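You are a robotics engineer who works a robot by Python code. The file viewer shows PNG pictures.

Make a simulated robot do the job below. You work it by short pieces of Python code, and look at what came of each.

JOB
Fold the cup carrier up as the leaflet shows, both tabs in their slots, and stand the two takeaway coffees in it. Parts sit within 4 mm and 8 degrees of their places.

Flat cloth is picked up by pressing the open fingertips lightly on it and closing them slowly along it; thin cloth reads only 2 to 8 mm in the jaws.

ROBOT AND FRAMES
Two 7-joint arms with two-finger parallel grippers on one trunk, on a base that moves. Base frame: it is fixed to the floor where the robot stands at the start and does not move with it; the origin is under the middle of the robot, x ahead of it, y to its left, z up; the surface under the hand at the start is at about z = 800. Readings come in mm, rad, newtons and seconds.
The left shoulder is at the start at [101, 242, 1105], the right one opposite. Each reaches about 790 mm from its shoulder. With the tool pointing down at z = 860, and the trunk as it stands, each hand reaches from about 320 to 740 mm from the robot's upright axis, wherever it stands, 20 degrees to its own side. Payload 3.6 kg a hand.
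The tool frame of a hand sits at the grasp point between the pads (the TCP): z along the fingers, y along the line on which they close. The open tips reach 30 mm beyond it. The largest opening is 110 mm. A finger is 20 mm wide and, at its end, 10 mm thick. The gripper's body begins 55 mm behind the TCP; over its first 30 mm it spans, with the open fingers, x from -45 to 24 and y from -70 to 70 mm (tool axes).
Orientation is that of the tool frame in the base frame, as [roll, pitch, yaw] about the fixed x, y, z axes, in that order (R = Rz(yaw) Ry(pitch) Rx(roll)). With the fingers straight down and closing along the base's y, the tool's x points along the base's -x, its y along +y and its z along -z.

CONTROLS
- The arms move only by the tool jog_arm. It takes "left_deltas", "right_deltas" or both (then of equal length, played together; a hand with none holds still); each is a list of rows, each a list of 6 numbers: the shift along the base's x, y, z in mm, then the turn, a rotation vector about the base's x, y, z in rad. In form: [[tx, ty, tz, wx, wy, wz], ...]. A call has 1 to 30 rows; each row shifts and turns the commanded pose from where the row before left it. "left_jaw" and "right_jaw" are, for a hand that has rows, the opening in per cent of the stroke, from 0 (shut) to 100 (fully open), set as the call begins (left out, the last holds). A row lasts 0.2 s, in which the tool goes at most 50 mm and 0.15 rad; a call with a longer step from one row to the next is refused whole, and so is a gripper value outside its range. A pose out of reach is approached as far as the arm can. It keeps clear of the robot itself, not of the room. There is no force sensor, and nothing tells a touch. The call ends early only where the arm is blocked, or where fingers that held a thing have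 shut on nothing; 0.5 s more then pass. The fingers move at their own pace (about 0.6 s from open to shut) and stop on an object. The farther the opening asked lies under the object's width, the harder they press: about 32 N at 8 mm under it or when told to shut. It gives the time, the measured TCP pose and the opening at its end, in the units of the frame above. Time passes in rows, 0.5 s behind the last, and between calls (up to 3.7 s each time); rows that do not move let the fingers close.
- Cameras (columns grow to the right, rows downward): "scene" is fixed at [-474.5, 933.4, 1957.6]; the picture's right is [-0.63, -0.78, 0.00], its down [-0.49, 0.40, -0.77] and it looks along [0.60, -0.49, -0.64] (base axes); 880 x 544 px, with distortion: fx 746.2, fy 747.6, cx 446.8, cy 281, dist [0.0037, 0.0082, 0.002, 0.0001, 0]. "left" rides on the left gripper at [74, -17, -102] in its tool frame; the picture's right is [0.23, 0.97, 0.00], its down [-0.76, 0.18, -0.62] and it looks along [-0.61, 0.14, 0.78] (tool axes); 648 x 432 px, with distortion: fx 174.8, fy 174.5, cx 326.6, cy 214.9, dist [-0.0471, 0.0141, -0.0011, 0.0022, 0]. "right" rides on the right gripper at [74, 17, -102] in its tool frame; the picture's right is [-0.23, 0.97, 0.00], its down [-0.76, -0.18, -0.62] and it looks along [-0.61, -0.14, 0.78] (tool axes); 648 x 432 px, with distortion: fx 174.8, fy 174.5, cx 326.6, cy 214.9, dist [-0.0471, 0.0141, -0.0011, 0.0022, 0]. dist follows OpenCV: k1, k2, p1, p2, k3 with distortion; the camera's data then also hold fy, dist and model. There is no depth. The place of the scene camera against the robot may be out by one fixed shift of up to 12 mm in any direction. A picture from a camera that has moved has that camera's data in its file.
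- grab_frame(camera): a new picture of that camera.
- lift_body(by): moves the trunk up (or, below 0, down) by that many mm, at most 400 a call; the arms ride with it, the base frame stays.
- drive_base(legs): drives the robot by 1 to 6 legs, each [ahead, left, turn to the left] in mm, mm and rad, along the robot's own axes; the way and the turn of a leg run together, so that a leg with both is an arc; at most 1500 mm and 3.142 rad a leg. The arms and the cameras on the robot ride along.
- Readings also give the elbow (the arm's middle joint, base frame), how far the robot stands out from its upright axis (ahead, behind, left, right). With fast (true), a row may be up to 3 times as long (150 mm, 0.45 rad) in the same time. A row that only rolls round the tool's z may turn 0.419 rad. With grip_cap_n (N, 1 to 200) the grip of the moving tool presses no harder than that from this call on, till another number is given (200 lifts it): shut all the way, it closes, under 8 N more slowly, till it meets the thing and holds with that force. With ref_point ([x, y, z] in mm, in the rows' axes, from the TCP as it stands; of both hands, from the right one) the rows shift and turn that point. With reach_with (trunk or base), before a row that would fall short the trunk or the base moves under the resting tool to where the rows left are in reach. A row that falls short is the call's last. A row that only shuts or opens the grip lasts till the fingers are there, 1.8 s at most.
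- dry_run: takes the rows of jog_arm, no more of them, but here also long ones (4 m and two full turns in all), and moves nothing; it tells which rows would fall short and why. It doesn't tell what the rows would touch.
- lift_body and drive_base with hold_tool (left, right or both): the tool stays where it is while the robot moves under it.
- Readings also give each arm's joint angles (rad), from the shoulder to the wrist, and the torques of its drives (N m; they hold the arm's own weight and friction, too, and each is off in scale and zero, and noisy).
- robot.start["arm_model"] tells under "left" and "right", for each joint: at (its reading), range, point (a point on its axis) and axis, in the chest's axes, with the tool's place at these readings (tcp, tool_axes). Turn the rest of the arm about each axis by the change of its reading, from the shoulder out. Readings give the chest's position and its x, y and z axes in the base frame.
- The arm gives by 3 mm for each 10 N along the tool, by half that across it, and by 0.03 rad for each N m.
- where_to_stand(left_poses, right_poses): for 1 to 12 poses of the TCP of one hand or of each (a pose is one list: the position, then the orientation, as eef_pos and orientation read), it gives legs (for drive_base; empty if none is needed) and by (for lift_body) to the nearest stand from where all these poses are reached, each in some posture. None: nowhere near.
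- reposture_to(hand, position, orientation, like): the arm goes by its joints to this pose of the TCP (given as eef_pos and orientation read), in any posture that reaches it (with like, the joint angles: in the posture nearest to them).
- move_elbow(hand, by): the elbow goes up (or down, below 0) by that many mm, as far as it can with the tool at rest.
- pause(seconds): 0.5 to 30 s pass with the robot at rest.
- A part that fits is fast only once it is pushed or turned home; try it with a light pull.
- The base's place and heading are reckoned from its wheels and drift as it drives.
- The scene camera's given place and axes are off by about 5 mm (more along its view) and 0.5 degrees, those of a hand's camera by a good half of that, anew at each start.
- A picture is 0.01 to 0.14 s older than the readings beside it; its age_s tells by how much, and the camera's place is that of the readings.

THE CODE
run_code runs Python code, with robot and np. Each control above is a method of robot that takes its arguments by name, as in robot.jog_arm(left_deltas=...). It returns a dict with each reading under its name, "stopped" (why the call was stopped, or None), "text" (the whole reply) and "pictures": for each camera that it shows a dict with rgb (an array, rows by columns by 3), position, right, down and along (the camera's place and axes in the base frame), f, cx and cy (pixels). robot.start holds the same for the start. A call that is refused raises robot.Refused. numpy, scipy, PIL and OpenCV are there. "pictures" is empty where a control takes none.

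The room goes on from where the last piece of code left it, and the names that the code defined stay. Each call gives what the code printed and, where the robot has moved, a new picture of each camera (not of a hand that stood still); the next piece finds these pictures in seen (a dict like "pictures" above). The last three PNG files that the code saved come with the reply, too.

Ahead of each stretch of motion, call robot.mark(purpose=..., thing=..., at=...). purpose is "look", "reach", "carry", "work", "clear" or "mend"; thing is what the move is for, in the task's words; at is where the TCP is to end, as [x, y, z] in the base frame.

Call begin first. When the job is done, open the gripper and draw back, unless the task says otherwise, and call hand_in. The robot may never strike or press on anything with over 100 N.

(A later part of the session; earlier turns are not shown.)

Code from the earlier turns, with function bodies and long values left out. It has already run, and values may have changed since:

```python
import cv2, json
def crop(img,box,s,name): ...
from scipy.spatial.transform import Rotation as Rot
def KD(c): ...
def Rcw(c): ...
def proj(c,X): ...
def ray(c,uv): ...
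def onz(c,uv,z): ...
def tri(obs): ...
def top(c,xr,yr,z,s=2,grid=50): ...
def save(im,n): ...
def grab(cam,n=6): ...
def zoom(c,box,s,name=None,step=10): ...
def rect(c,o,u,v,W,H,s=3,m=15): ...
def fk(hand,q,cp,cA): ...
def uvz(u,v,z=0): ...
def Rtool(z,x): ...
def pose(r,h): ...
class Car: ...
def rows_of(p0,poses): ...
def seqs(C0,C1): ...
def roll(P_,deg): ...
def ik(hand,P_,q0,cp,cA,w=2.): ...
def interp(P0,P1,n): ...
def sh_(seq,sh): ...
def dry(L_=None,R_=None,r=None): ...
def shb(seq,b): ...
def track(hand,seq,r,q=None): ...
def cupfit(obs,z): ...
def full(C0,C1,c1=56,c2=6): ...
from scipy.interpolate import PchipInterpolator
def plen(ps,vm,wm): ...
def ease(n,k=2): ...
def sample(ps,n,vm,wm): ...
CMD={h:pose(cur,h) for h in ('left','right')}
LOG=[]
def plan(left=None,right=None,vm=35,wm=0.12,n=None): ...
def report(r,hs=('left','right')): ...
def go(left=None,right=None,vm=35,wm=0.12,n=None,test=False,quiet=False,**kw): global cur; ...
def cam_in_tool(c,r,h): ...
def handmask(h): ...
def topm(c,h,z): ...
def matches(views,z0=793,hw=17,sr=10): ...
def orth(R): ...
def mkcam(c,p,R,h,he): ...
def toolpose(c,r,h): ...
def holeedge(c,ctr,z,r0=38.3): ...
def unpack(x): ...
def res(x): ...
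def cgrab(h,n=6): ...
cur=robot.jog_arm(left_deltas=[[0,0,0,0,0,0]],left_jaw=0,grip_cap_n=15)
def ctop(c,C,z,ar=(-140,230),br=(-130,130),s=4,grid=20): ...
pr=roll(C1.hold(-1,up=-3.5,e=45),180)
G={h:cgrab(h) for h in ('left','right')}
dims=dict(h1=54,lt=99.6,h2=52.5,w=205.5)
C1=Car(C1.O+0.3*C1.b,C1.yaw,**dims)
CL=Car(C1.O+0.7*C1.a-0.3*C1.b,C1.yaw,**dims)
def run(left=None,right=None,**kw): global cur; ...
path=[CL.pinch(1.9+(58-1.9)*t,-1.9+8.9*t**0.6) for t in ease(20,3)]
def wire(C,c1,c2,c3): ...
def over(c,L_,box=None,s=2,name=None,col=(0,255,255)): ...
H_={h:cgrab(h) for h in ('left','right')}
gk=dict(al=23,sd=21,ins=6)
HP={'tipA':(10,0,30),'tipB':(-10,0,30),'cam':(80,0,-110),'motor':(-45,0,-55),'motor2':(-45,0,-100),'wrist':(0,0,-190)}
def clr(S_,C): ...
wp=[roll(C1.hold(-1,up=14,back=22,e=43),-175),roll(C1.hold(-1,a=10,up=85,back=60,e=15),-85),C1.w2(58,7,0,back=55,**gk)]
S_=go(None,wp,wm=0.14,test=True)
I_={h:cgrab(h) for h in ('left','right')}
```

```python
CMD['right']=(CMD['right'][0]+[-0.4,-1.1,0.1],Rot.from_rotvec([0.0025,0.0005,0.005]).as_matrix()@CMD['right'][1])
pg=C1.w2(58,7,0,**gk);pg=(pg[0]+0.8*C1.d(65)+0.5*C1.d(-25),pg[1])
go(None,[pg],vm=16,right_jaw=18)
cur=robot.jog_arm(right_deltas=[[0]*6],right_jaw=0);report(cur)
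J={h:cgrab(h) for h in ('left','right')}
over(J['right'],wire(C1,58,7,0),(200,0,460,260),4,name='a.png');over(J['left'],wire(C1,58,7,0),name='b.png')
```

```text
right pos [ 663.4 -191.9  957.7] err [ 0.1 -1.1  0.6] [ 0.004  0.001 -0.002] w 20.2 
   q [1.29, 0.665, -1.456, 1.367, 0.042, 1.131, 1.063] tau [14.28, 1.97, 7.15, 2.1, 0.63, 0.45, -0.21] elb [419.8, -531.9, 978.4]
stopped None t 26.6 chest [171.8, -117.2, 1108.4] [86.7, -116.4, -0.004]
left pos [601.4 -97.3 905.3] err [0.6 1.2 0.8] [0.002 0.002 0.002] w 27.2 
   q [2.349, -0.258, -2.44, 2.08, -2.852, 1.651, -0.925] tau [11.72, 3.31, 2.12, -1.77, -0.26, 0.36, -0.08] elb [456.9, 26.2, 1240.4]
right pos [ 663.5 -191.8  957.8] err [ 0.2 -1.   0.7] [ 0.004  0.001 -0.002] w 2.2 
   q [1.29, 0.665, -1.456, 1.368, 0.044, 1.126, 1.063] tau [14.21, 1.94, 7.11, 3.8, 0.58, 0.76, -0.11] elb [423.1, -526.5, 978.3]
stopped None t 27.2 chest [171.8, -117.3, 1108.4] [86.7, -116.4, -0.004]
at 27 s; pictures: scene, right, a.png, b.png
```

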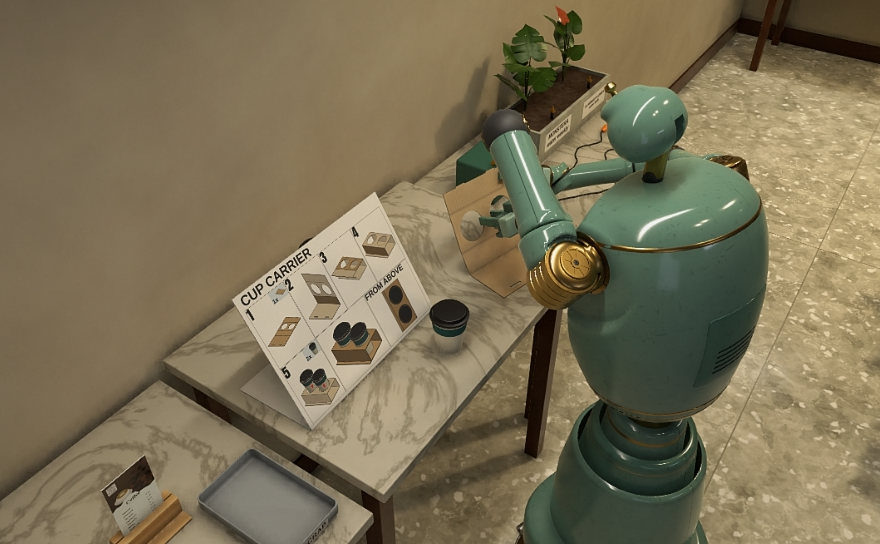

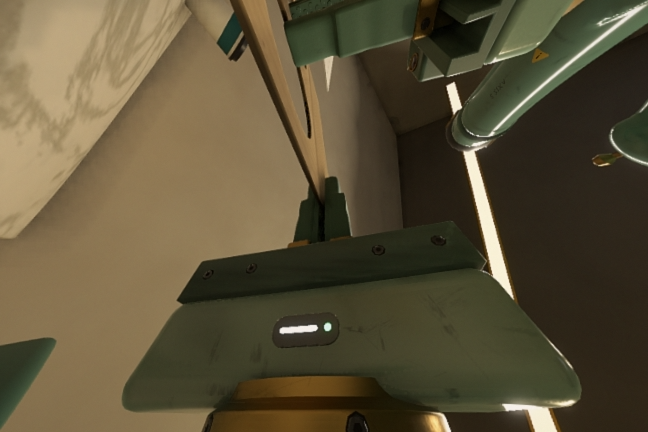

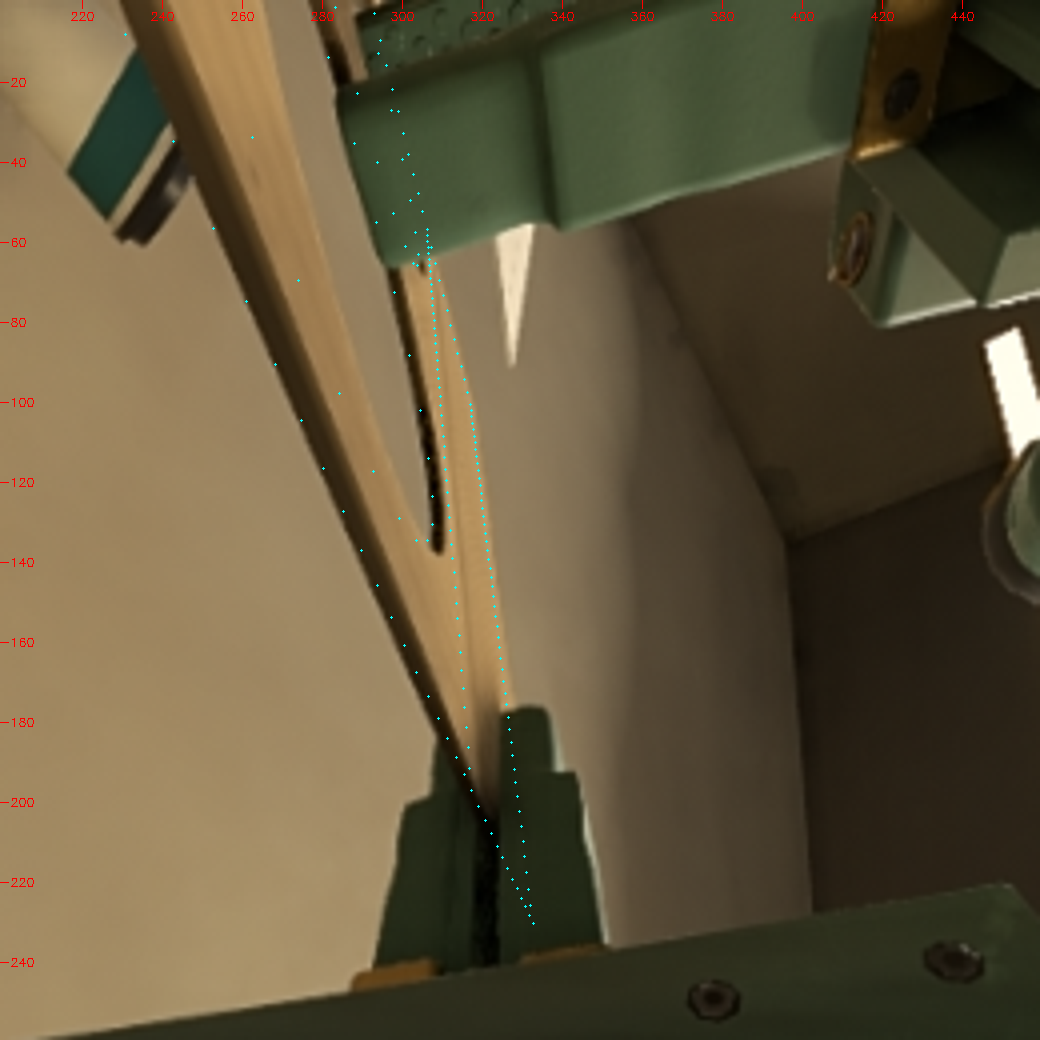

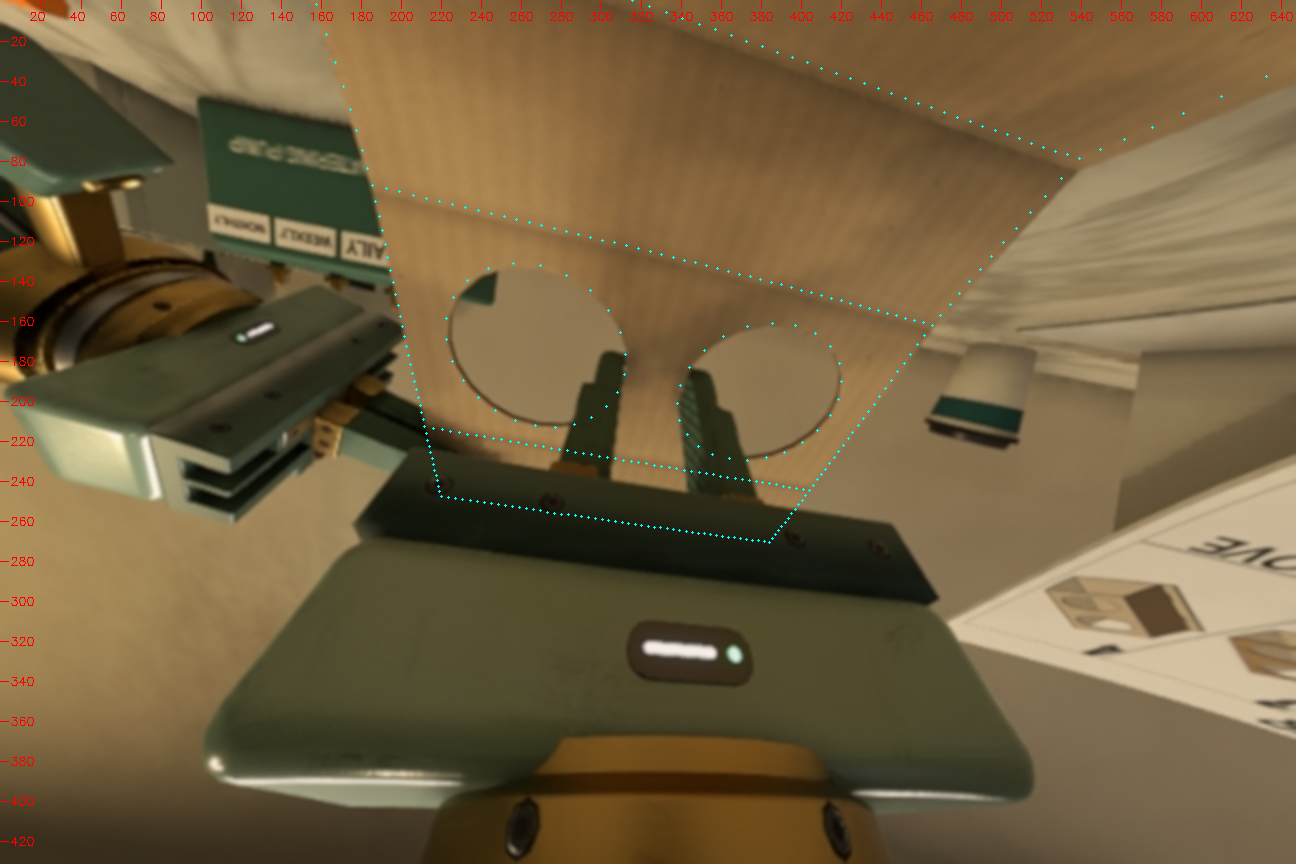

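```python
CMD['left']=(CMD['left'][0]+[0.4,0.9,0.7],CMD['left'][1])
wl=[C1.pinch(58,7,25),(C1.p(-42,85,105),Rtool(C1.d(-62)-0.45*C1.b,-C1.a-C1.b)),roll(C1.hold(1,a=-46,up=25,e=42),180)]
S_=plan(wl,None,wm=0.125);print(len(S_['left']));clr(S_['left'],C1)
robot.mark(purpose="reach",thing="cup carrier's base panel",at=list(roll(C1.hold(1,a=-46,e=42),180)[0]))
run(left=[CMD['left']]+S_['left'],left_jaw=35)
K_={h:cgrab(h) for h in ('left','right')}
over(K_['right'],wire(C1,58,7,0),(200,0,460,260),4,name='a.png');over(K_['left'],wire(C1,58,7,0),name='b.png')
```

```text
22
tipA min [-46.  -0.  41.] max [35. 80. 91.]
tipB min [-46.   0.  26.] max [ 44.  94. 109.]
cam min [-163.   -4.   83.] max [-46. 137. 212.]
motor min [-46.   0.  57.] max [-18. 179. 180.]
motor2 min [-75.   0.  87.] max [-43. 213. 209.]
wrist min [-174.    0.  181.] max [-46. 250. 259.]
b-24-62 min [-44. -62.  73.] max [ 16. 165. 192.]
b-2462 min [-108.   62.   73.] max [-27. 168. 158.]
b24-62 min [-73. -62. 109.] max [ 16. 133. 186.]
b2462 min [-121.   62.  109.] max [-48. 133. 118.]
left pos [524.4   6.9 855.2] err [ 1.5  2.  -0.3] [ 0.005 -0.001  0.001] w 38.1 
   q [1.749, 1.031, -1.941, 2.115, -1.388, 0.586, -0.922] tau [10.28, 0.48, 6.13, 1.83, 0.19, -0.49, 0.04] elb [372.6, 378.9, 1084.8]
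stopped None t 32.5 chest [169.9, -117.3, 1109.1] [86.7, -116.4, -0.004]
at 33 s; pictures: scene, left, a.png, b.png
```

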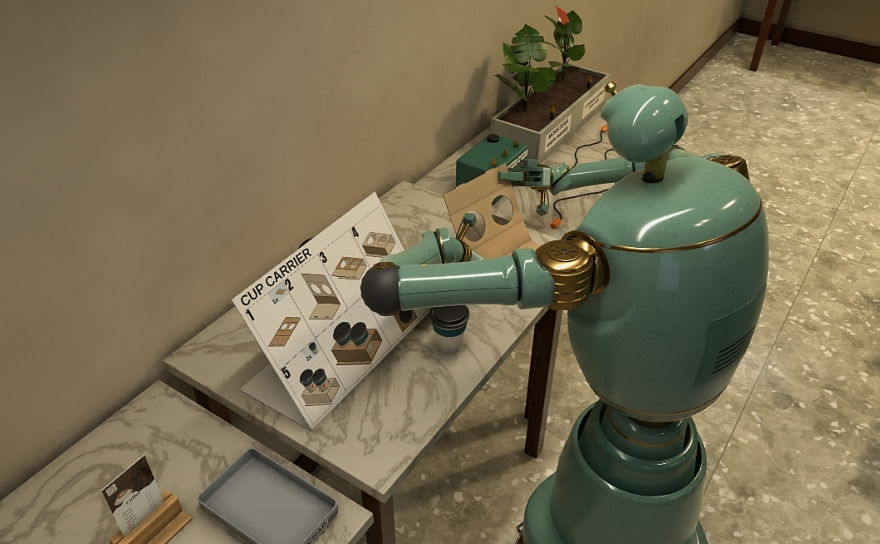

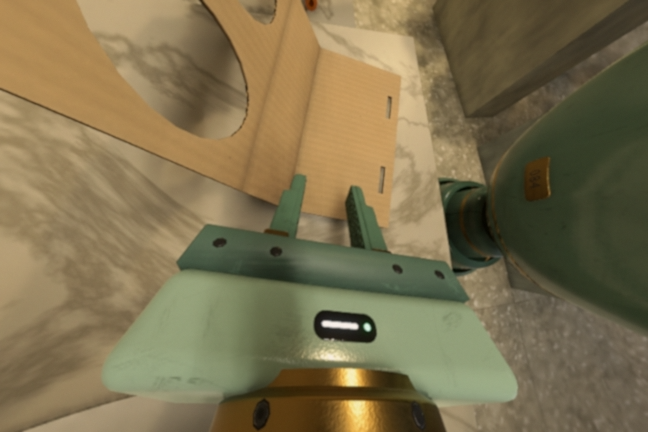

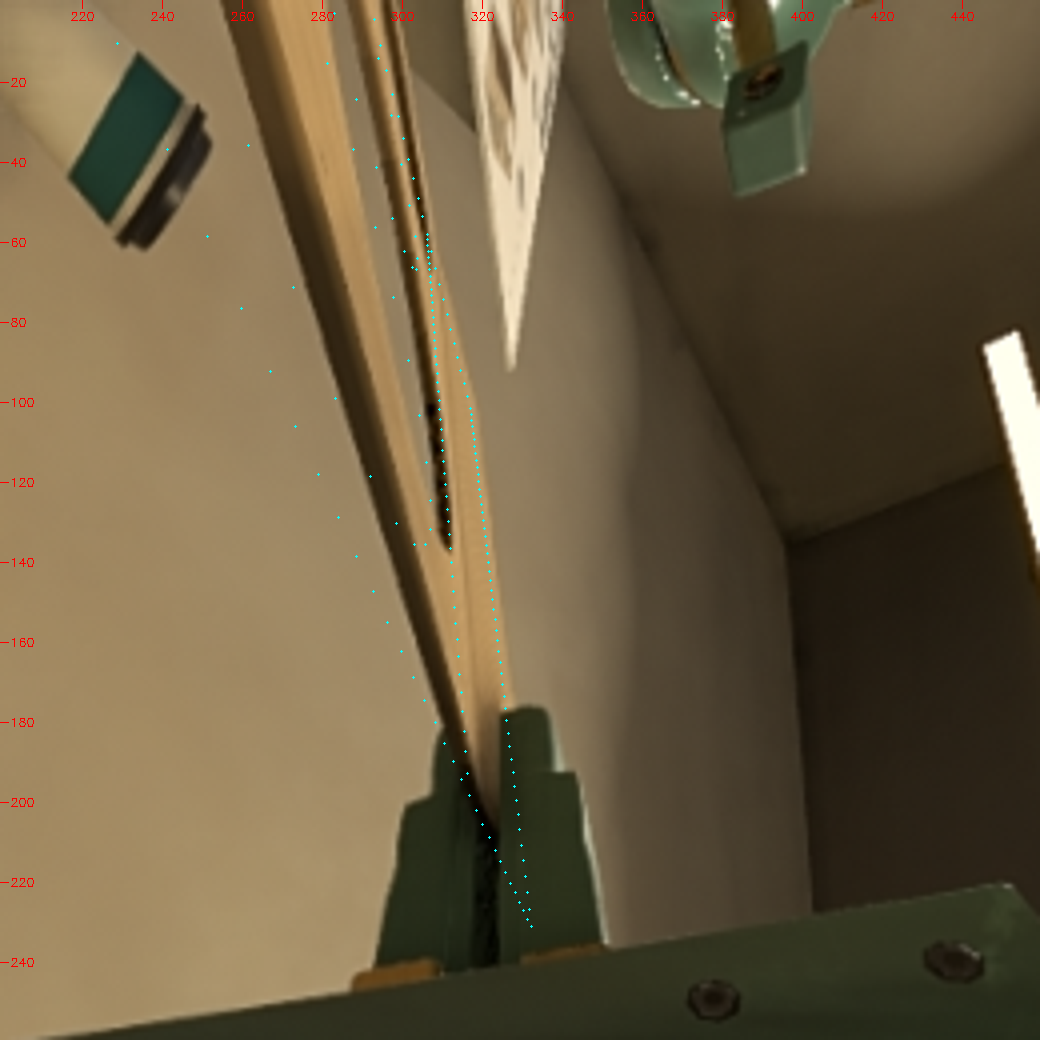

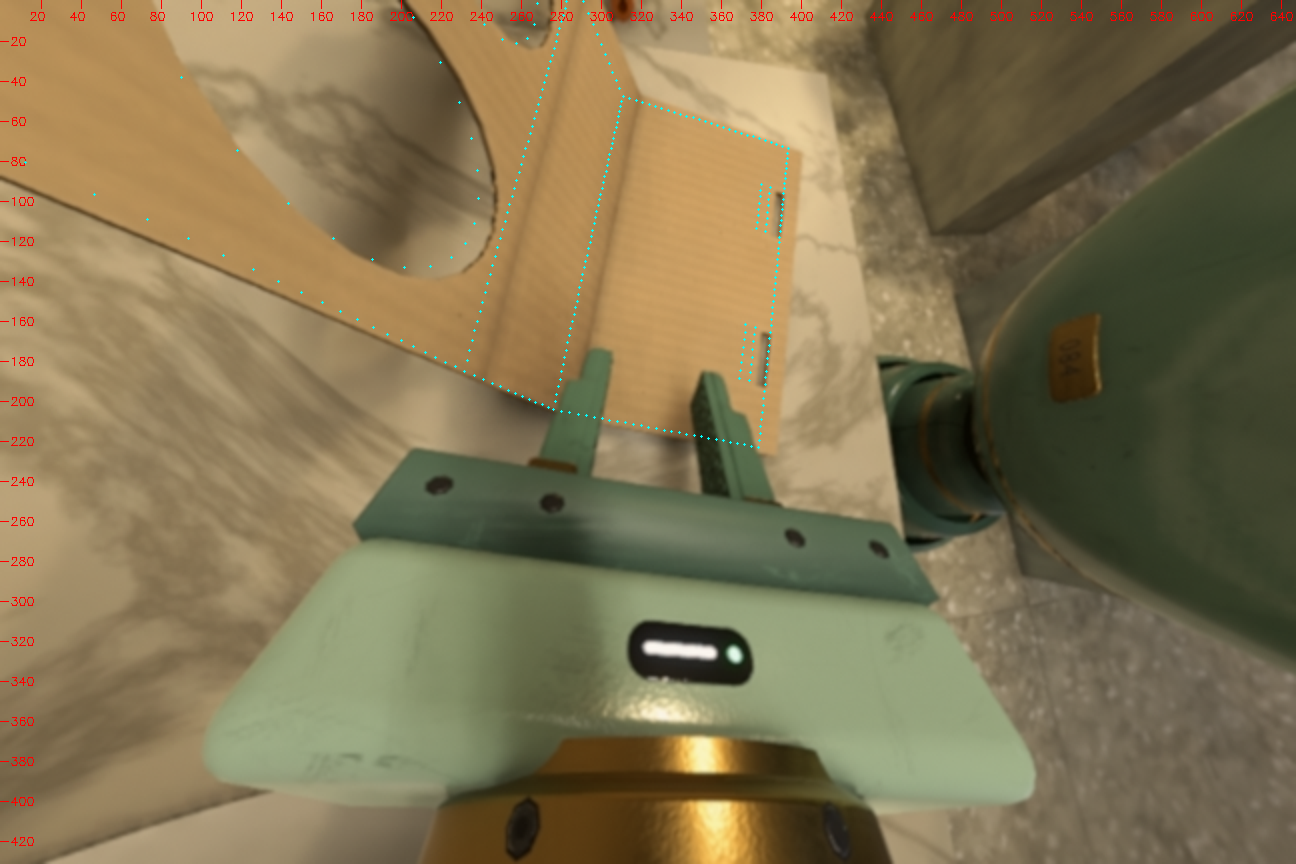

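```python
save(ctop(K_['left'],C1,803,ar=(-150,40),s=5),'a.png');zoom(K_['left'],(230,30,420,240),5,'b.png')
```

```text
at 33 s; pictures: a.png, b.png
```

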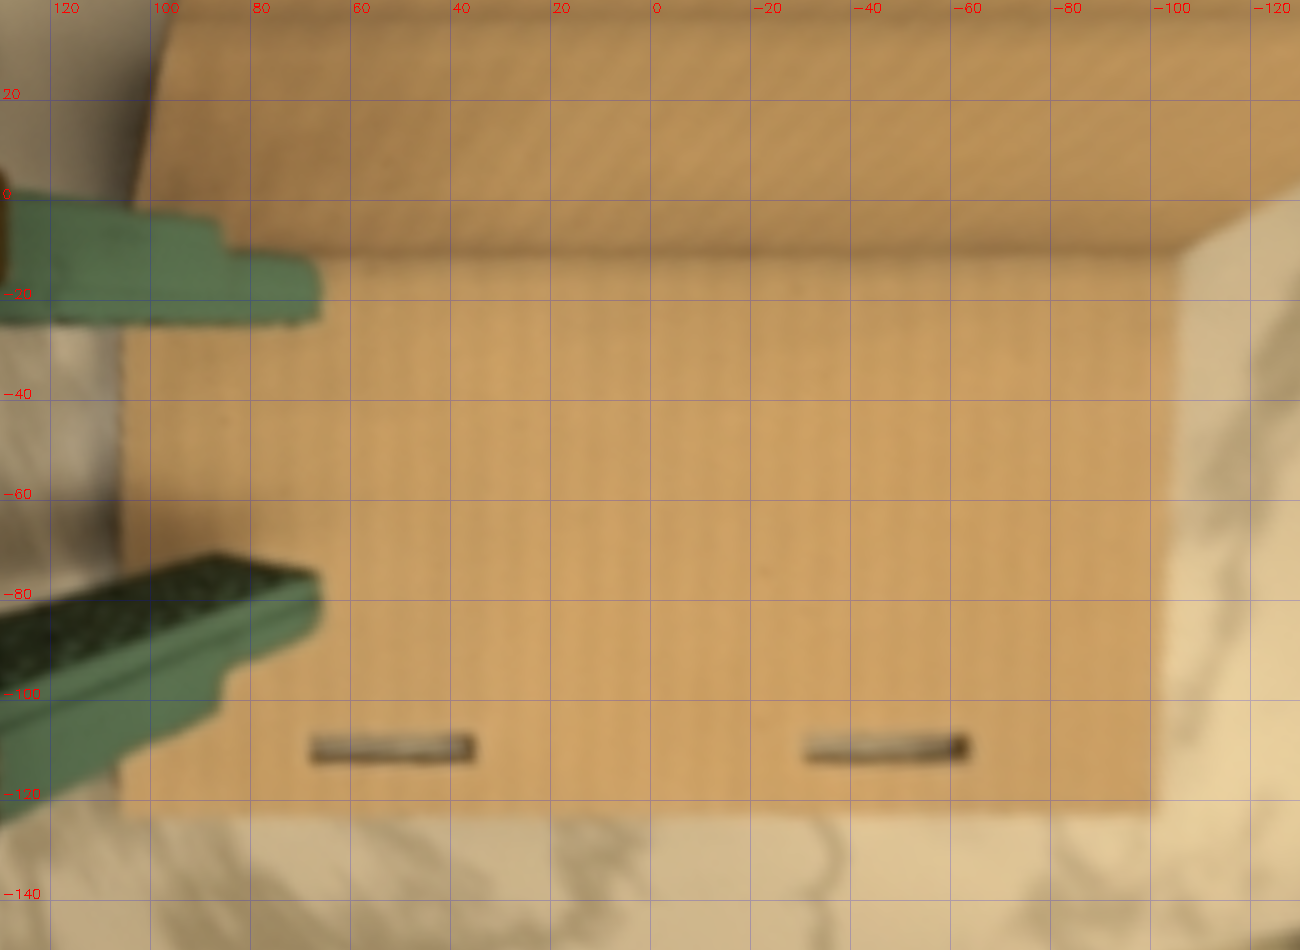

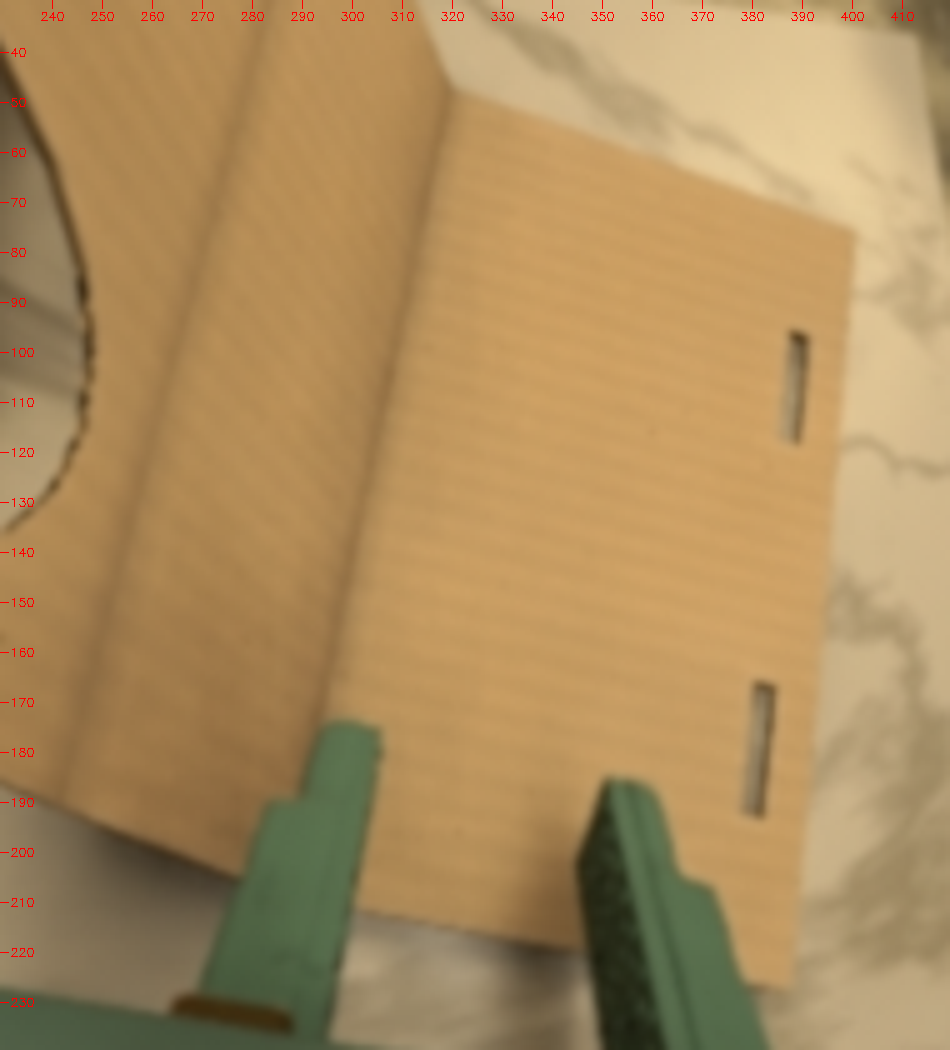

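```python
C2=Car(C1.p(-10.3,1.0),C1.yaw,**dims)
CMD['left']=(CMD['left'][0]+[1.0,1.2,-0.2],Rot.from_rotvec([0.004,0,0.001]).as_matrix()@CMD['left'][1])
ph=roll(C2.hold(1,a=-46,up=-4,e=42),180)
pr=(CMD['right'][0]-[0,0,6.0],CMD['right'][1])
SL=plan([roll(C2.hold(1,a=-46,up=9,e=42),180),ph],None,vm=6)['left'];SR=interp(CMD['right'],pr,3);SR+=[pr]*(len(SL)-3)
robot.mark(purpose="work",thing="cup carrier's base panel",at=list(ph[0]))
run(SL,SR)
L_={h:cgrab(h) for h in ('left','right')}
save(ctop(L_['left'],C2,803,ar=(-140,50),s=5),'a.png');over(L_['right'],wire(C2,54,6,5),(200,0,460,260),4,name='b.png');over(L_['left'],wire(C2,54,6,5),name='c.png')
print(C2.loc(L_['left']['tool'][0]),C2.loc(L_['right']['tool'][0]))
```

```text
left pos [511.7   3.2 830. ] err [-0.8 -2.   3.5] [-0.008 -0.    -0.008] w 38.1 
   q [1.676, 1.026, -1.955, 2.11, -1.405, 0.525, -0.944] tau [7.41, 1.46, 3.17, 0.4, -0.15, 0.29, -0.09] elb [373.8, 376.1, 1072.0]
right pos [ 663.2 -192.   952. ] err [-0.1 -1.2  0.9] [ 0.002 -0.001 -0.003] w 2.2 
   q [1.279, 0.658, -1.457, 1.349, 0.033, 1.145, 1.052] tau [15.16, 1.9, 6.96, 2.36, 0.49, 0.36, -0.15] elb [419.0, -525.6, 975.0]
stopped None t 34.3 chest [169.5, -117.5, 1109.3] [86.7, -116.4, -0.004]
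[-46.667 106.862  28.464] [ 90.561 -98.95  151.141]
at 34 s; pictures: scene, right, left, a.png, b.png, c.png
```

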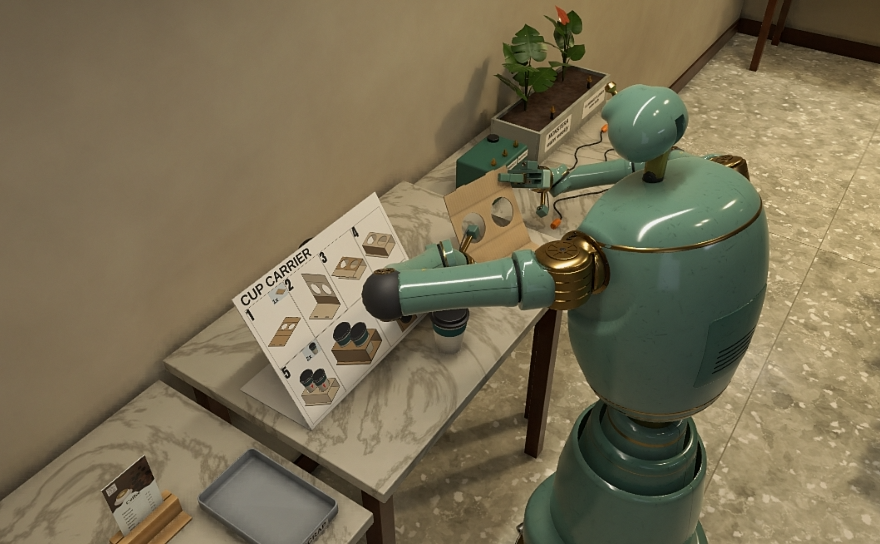

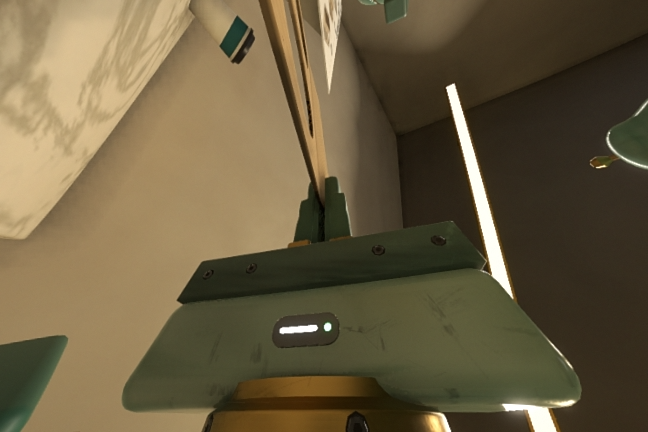

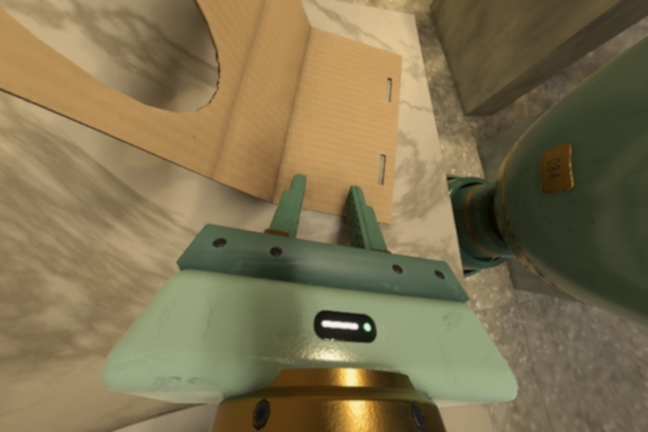

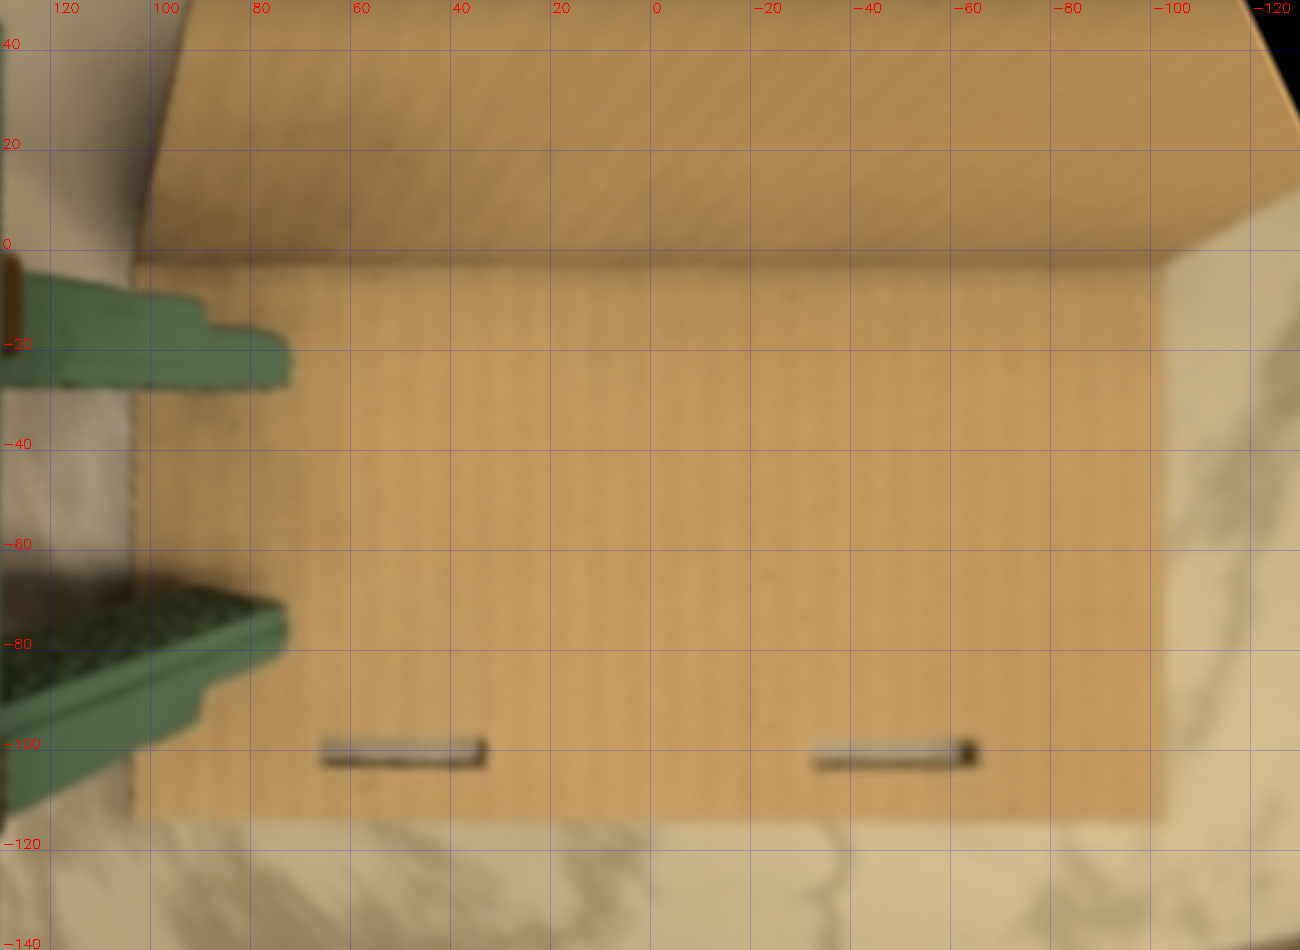

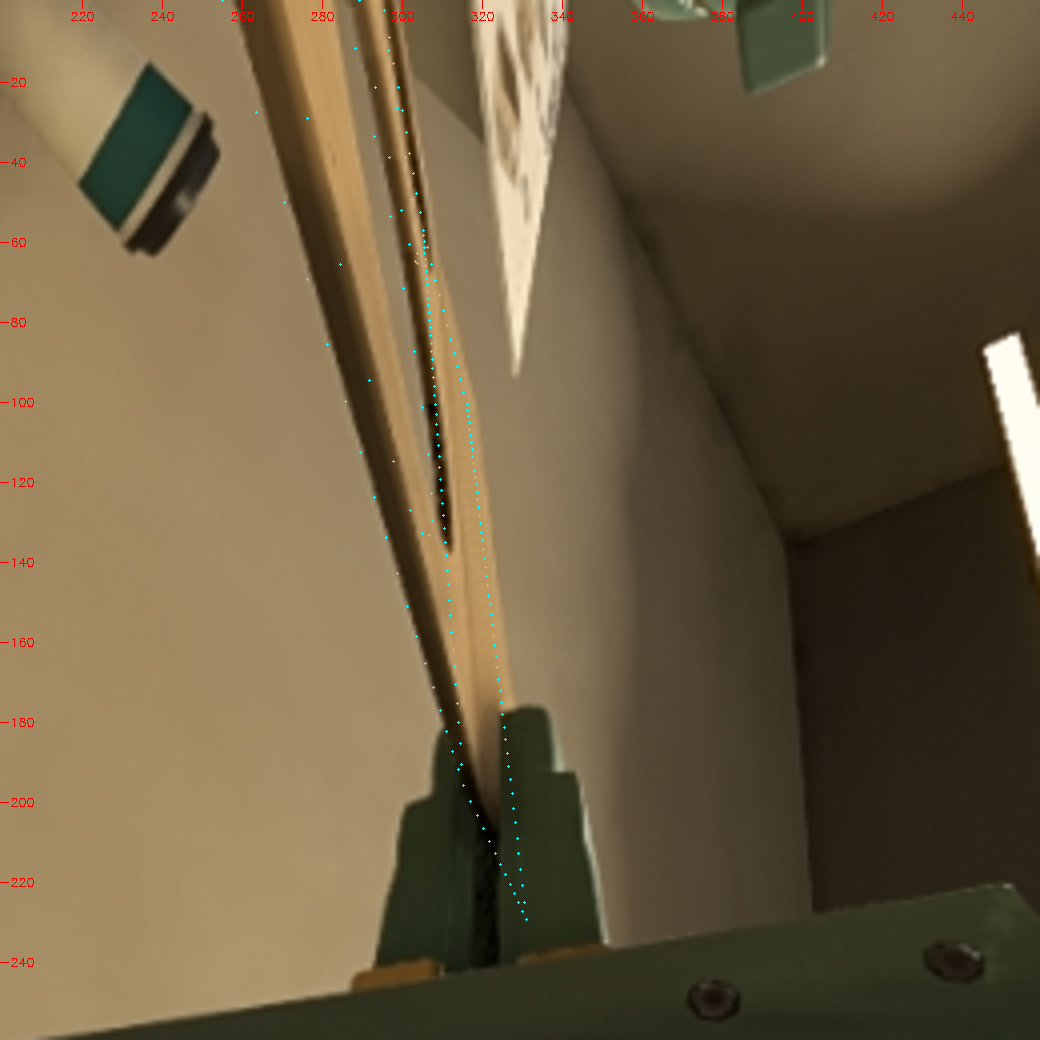

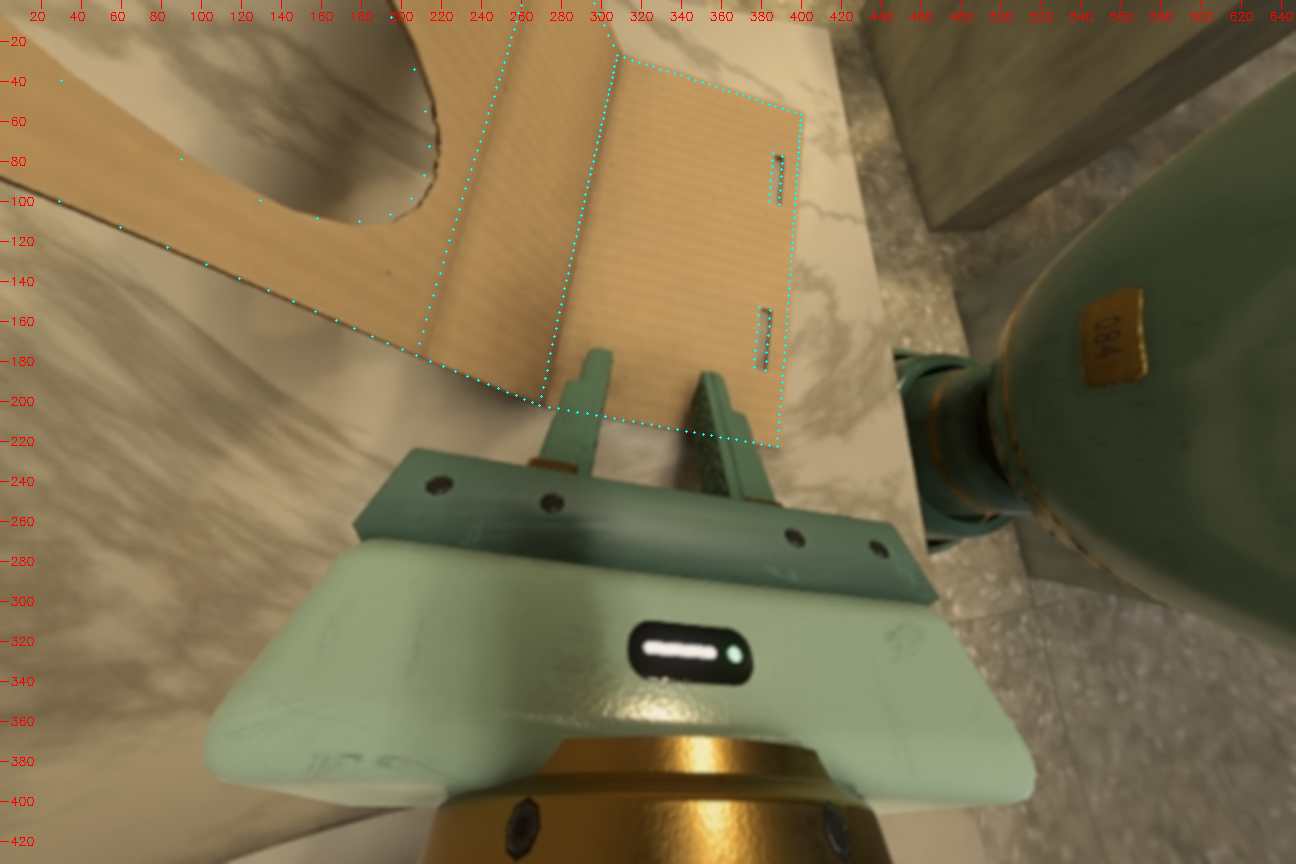

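```python
C3=Car(C2.p(-1.0,0.3),C2.yaw,**dims)
CMD['right']=(CMD['right'][0]+[0,-1.1,0.75],CMD['right'][1])
G0=dict(b=C3.loc(CMD['right'][0])[1],R=CMD['right'][1].copy(),sd=22.4)
print(C3.loc(CMD['right'][0]))
def rp(c1,c2,c3,C=None):
    C=C or C3;th=c1+c2+c3
    return C.O+C.h1*C.d(c1)+C.lt*C.d(c1+c2)+G0['sd']*C.d(th)+G0['b']*C.b,Rot.from_rotvec(-C.b*np.radians(th-65)).as_matrix()@G0['R']
print(C3.loc(rp(55.5,3.5,6)[0]))
def cpath(keys,n):
    k=np.array(keys,float);s=np.r_[0,np.cumsum(np.abs(np.diff(k,axis=0)).sum(1))];return PchipInterpolator(s,k)(ease(n,3)*s[-1])
k1=[(55.5,3.5,6),(74,10,5),(90,15,5),(90,42,12)]
k2=[(90,42,12),(90,56,26),(90,68,45),(90,78,63),(90,85,78)]
clr([rp(*c) for c in cpath(k1,18)],C3);print();clr([rp(*c) for c in cpath(k2,20)],C3)
path=[rp(*c) for c in cpath(k1,18)]
robot.mark(purpose="work",thing="cup carrier",at=list(rp(90,90,90)[0]))
run(None,path)
M_={h:cgrab(h) for h in ('left','right')}
over(M_['right'],wire(C3,*k1[-1]),name='a.png');over(M_['left'],wire(C3,*k1[-1]),name='b.png')
```

```text
[ 91.598 -99.147 150.359]
[ 91.35  -99.147 150.178]
tipA min [-87. -68. 143.] max [ 89. -68. 177.]
tipB min [-102.  -75.  153.] max [ 97. -75. 196.]
cam min [   6. -169.   45.] max [  41. -169.   73.]
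motor min [-101. -167.  153.] max [  96. -167.  195.]
motor2 min [ -87. -209.  143.] max [  89. -209.  177.]
wrist min [ -25. -274.   84.] max [  58. -274.  102.]
b-24-62 min [ -49. -159.  127.] max [ 145. -159.  197.]
b-2462 min [-122. -159.   91.] max [  32. -159.  180.]
b24-62 min [ -13. -140.   87.] max [ 127. -140.  166.]
b2462 min [ -86. -140.   65.] max [  14. -140.  138.]

tipA min [-115.  -68.   39.] max [-88. -68. 141.]
tipB min [-132.  -75.   21.] max [-104.  -75.  151.]
cam min [ -72. -169.   74.] max [  12. -169.  153.]
motor min [-131. -167.   22.] max [-103. -167.  151.]
motor2 min [-115. -209.   39.] max [ -88. -209.  141.]
wrist min [ -84. -274.   98.] max [ -25. -274.  115.]
b-24-62 min [-165. -159.   59.] max [ -52. -159.  191.]
b-2462 min [-122. -159.   18.] max [ -47. -159.   89.]
b24-62 min [-152. -140.  101.] max [ -15. -140.  169.]
b2462 min [ -85. -140.   41.] max [ -34. -140.   65.]
right pos [ 486.4 -203.5  944.5] err [-0.9  0.7  1.8] [0.007 0.003 0.008] w 2.3 
   q [1.091, 0.86, -1.299, 1.782, -0.531, 1.354, -0.105] tau [11.13, 3.22, 5.63, 0.8, 0.01, -0.95, -0.43] elb [365.6, -576.5, 964.9]
stopped None t 38.2 chest [170.2, -117.9, 1109.0] [86.8, -116.5, -0.004]
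at 38 s; pictures: scene, right, a.png, b.png
```

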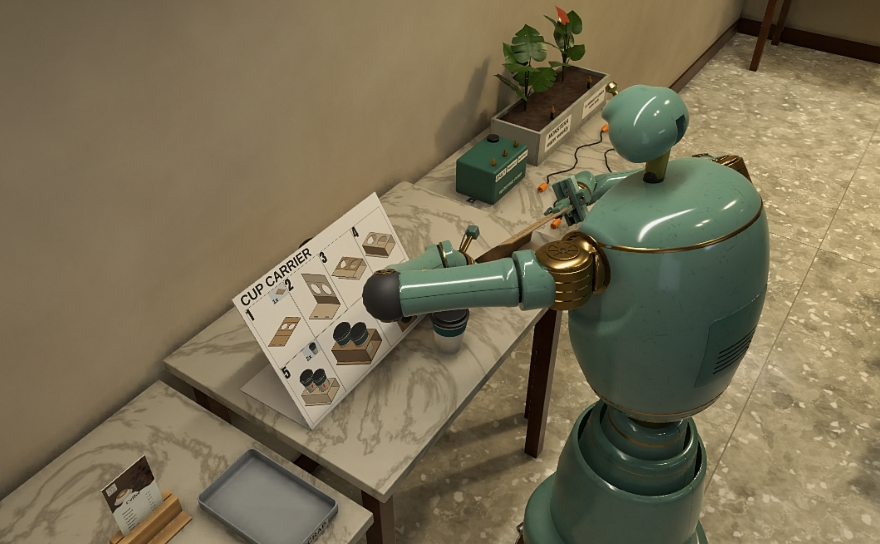

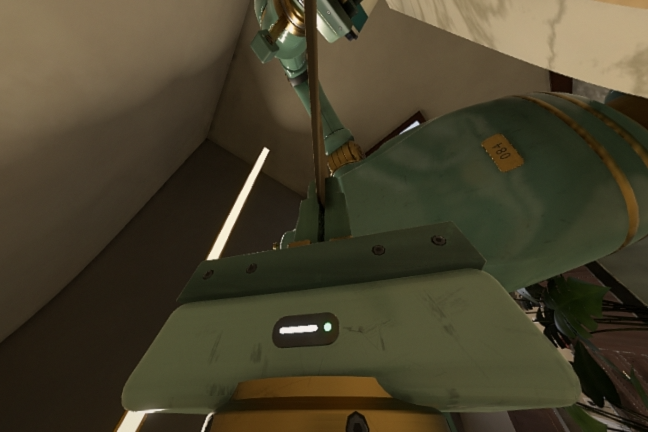

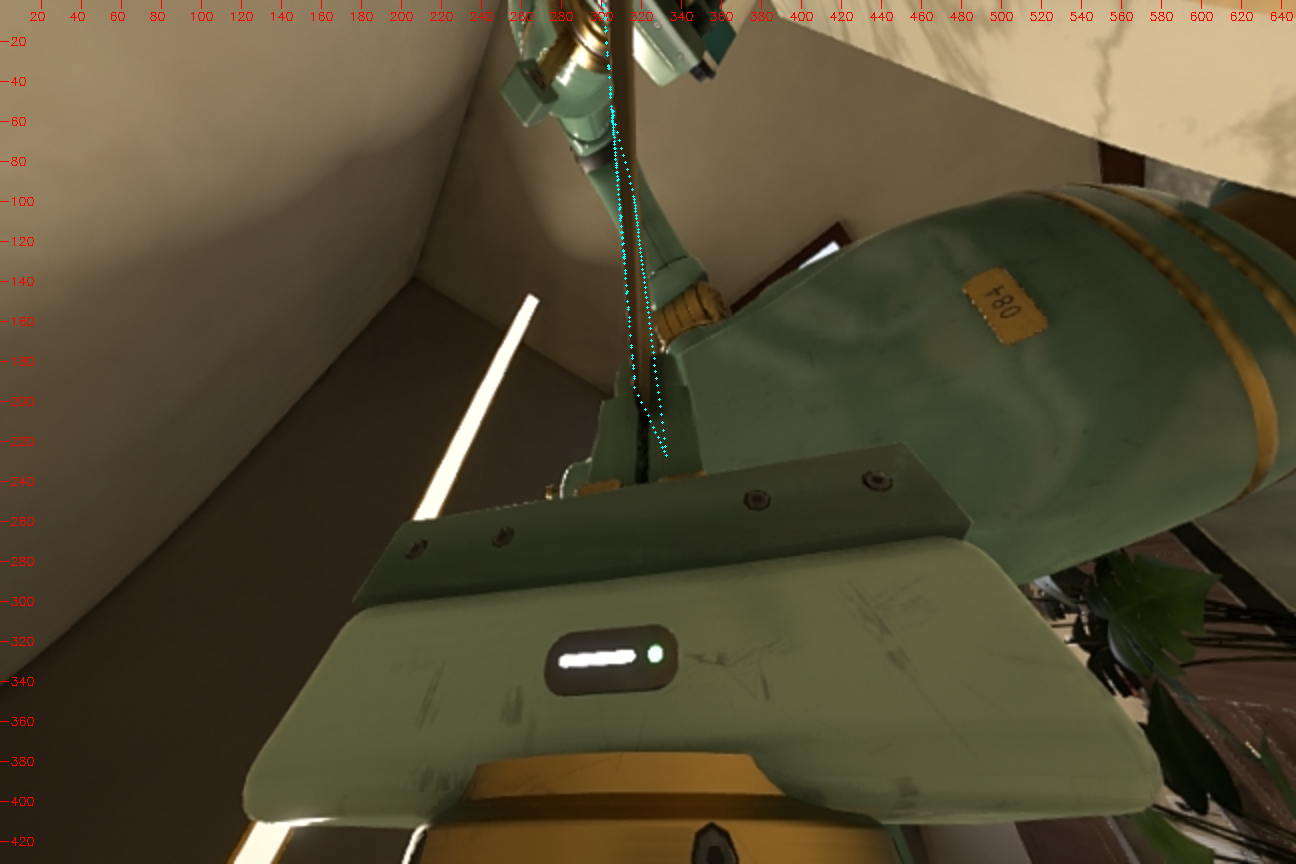

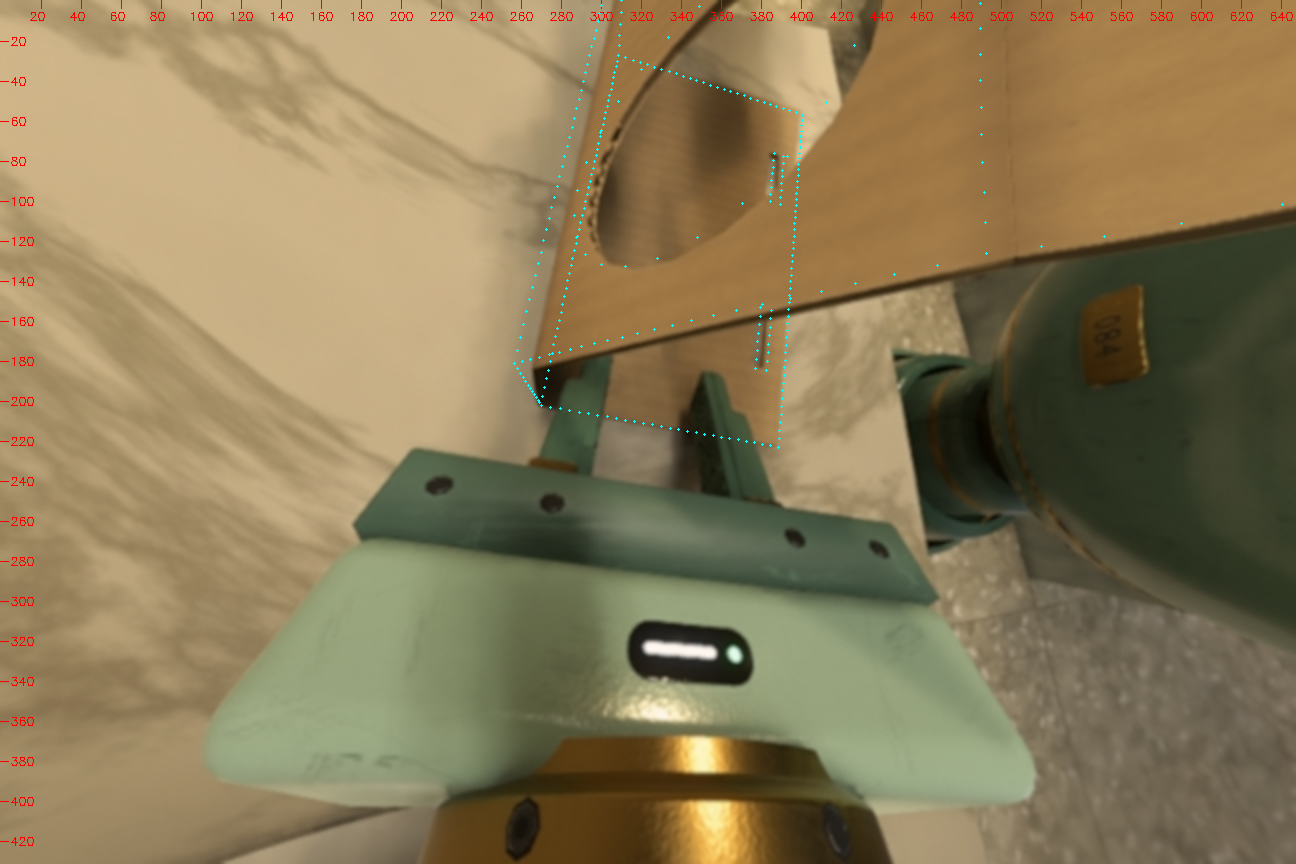

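```python
CMD['right']=(CMD['right'][0]+[-0.7,0.5,1.1],Rot.from_rotvec([0.003,0.001,0.007]).as_matrix()@CMD['right'][1])
k2=[(90,42,12),(90,56,26),(90,68,45),(90,78,63),(90,85.5,80)]
run(None,[rp(*c) for c in cpath(k2,21)])
N_={h:cgrab(h) for h in ('left','right')}
over(N_['right'],wire(C3,*k2[-1]),(220,20,520,270),4,name='a.png');over(N_['left'],wire(C3,*k2[-1]),(230,0,500,250),4,name='b.png')
print(C3.loc(N_['right']['tool'][0]),C3.loc(CMD['right'][0]))
```

```text
right pos [ 466.  -203.5  840.5] err [-1.2  2.2 -1.1] [-0.001  0.001  0.01 ] w 2.3 
   q [0.939, 0.977, -1.196, 2.035, -1.243, 0.906, -1.297] tau [10.51, 4.44, 7.57, 2.17, 0.66, -0.74, -0.32] elb [324.5, -599.7, 964.2]
stopped None t 42.8 chest [170.5, -117.5, 1109.0] [86.8, -116.4, -0.004]
[-105.43   -98.315   39.104] [-104.901  -99.147   40.128]
at 43 s; pictures: scene, right, a.png, b.png
```

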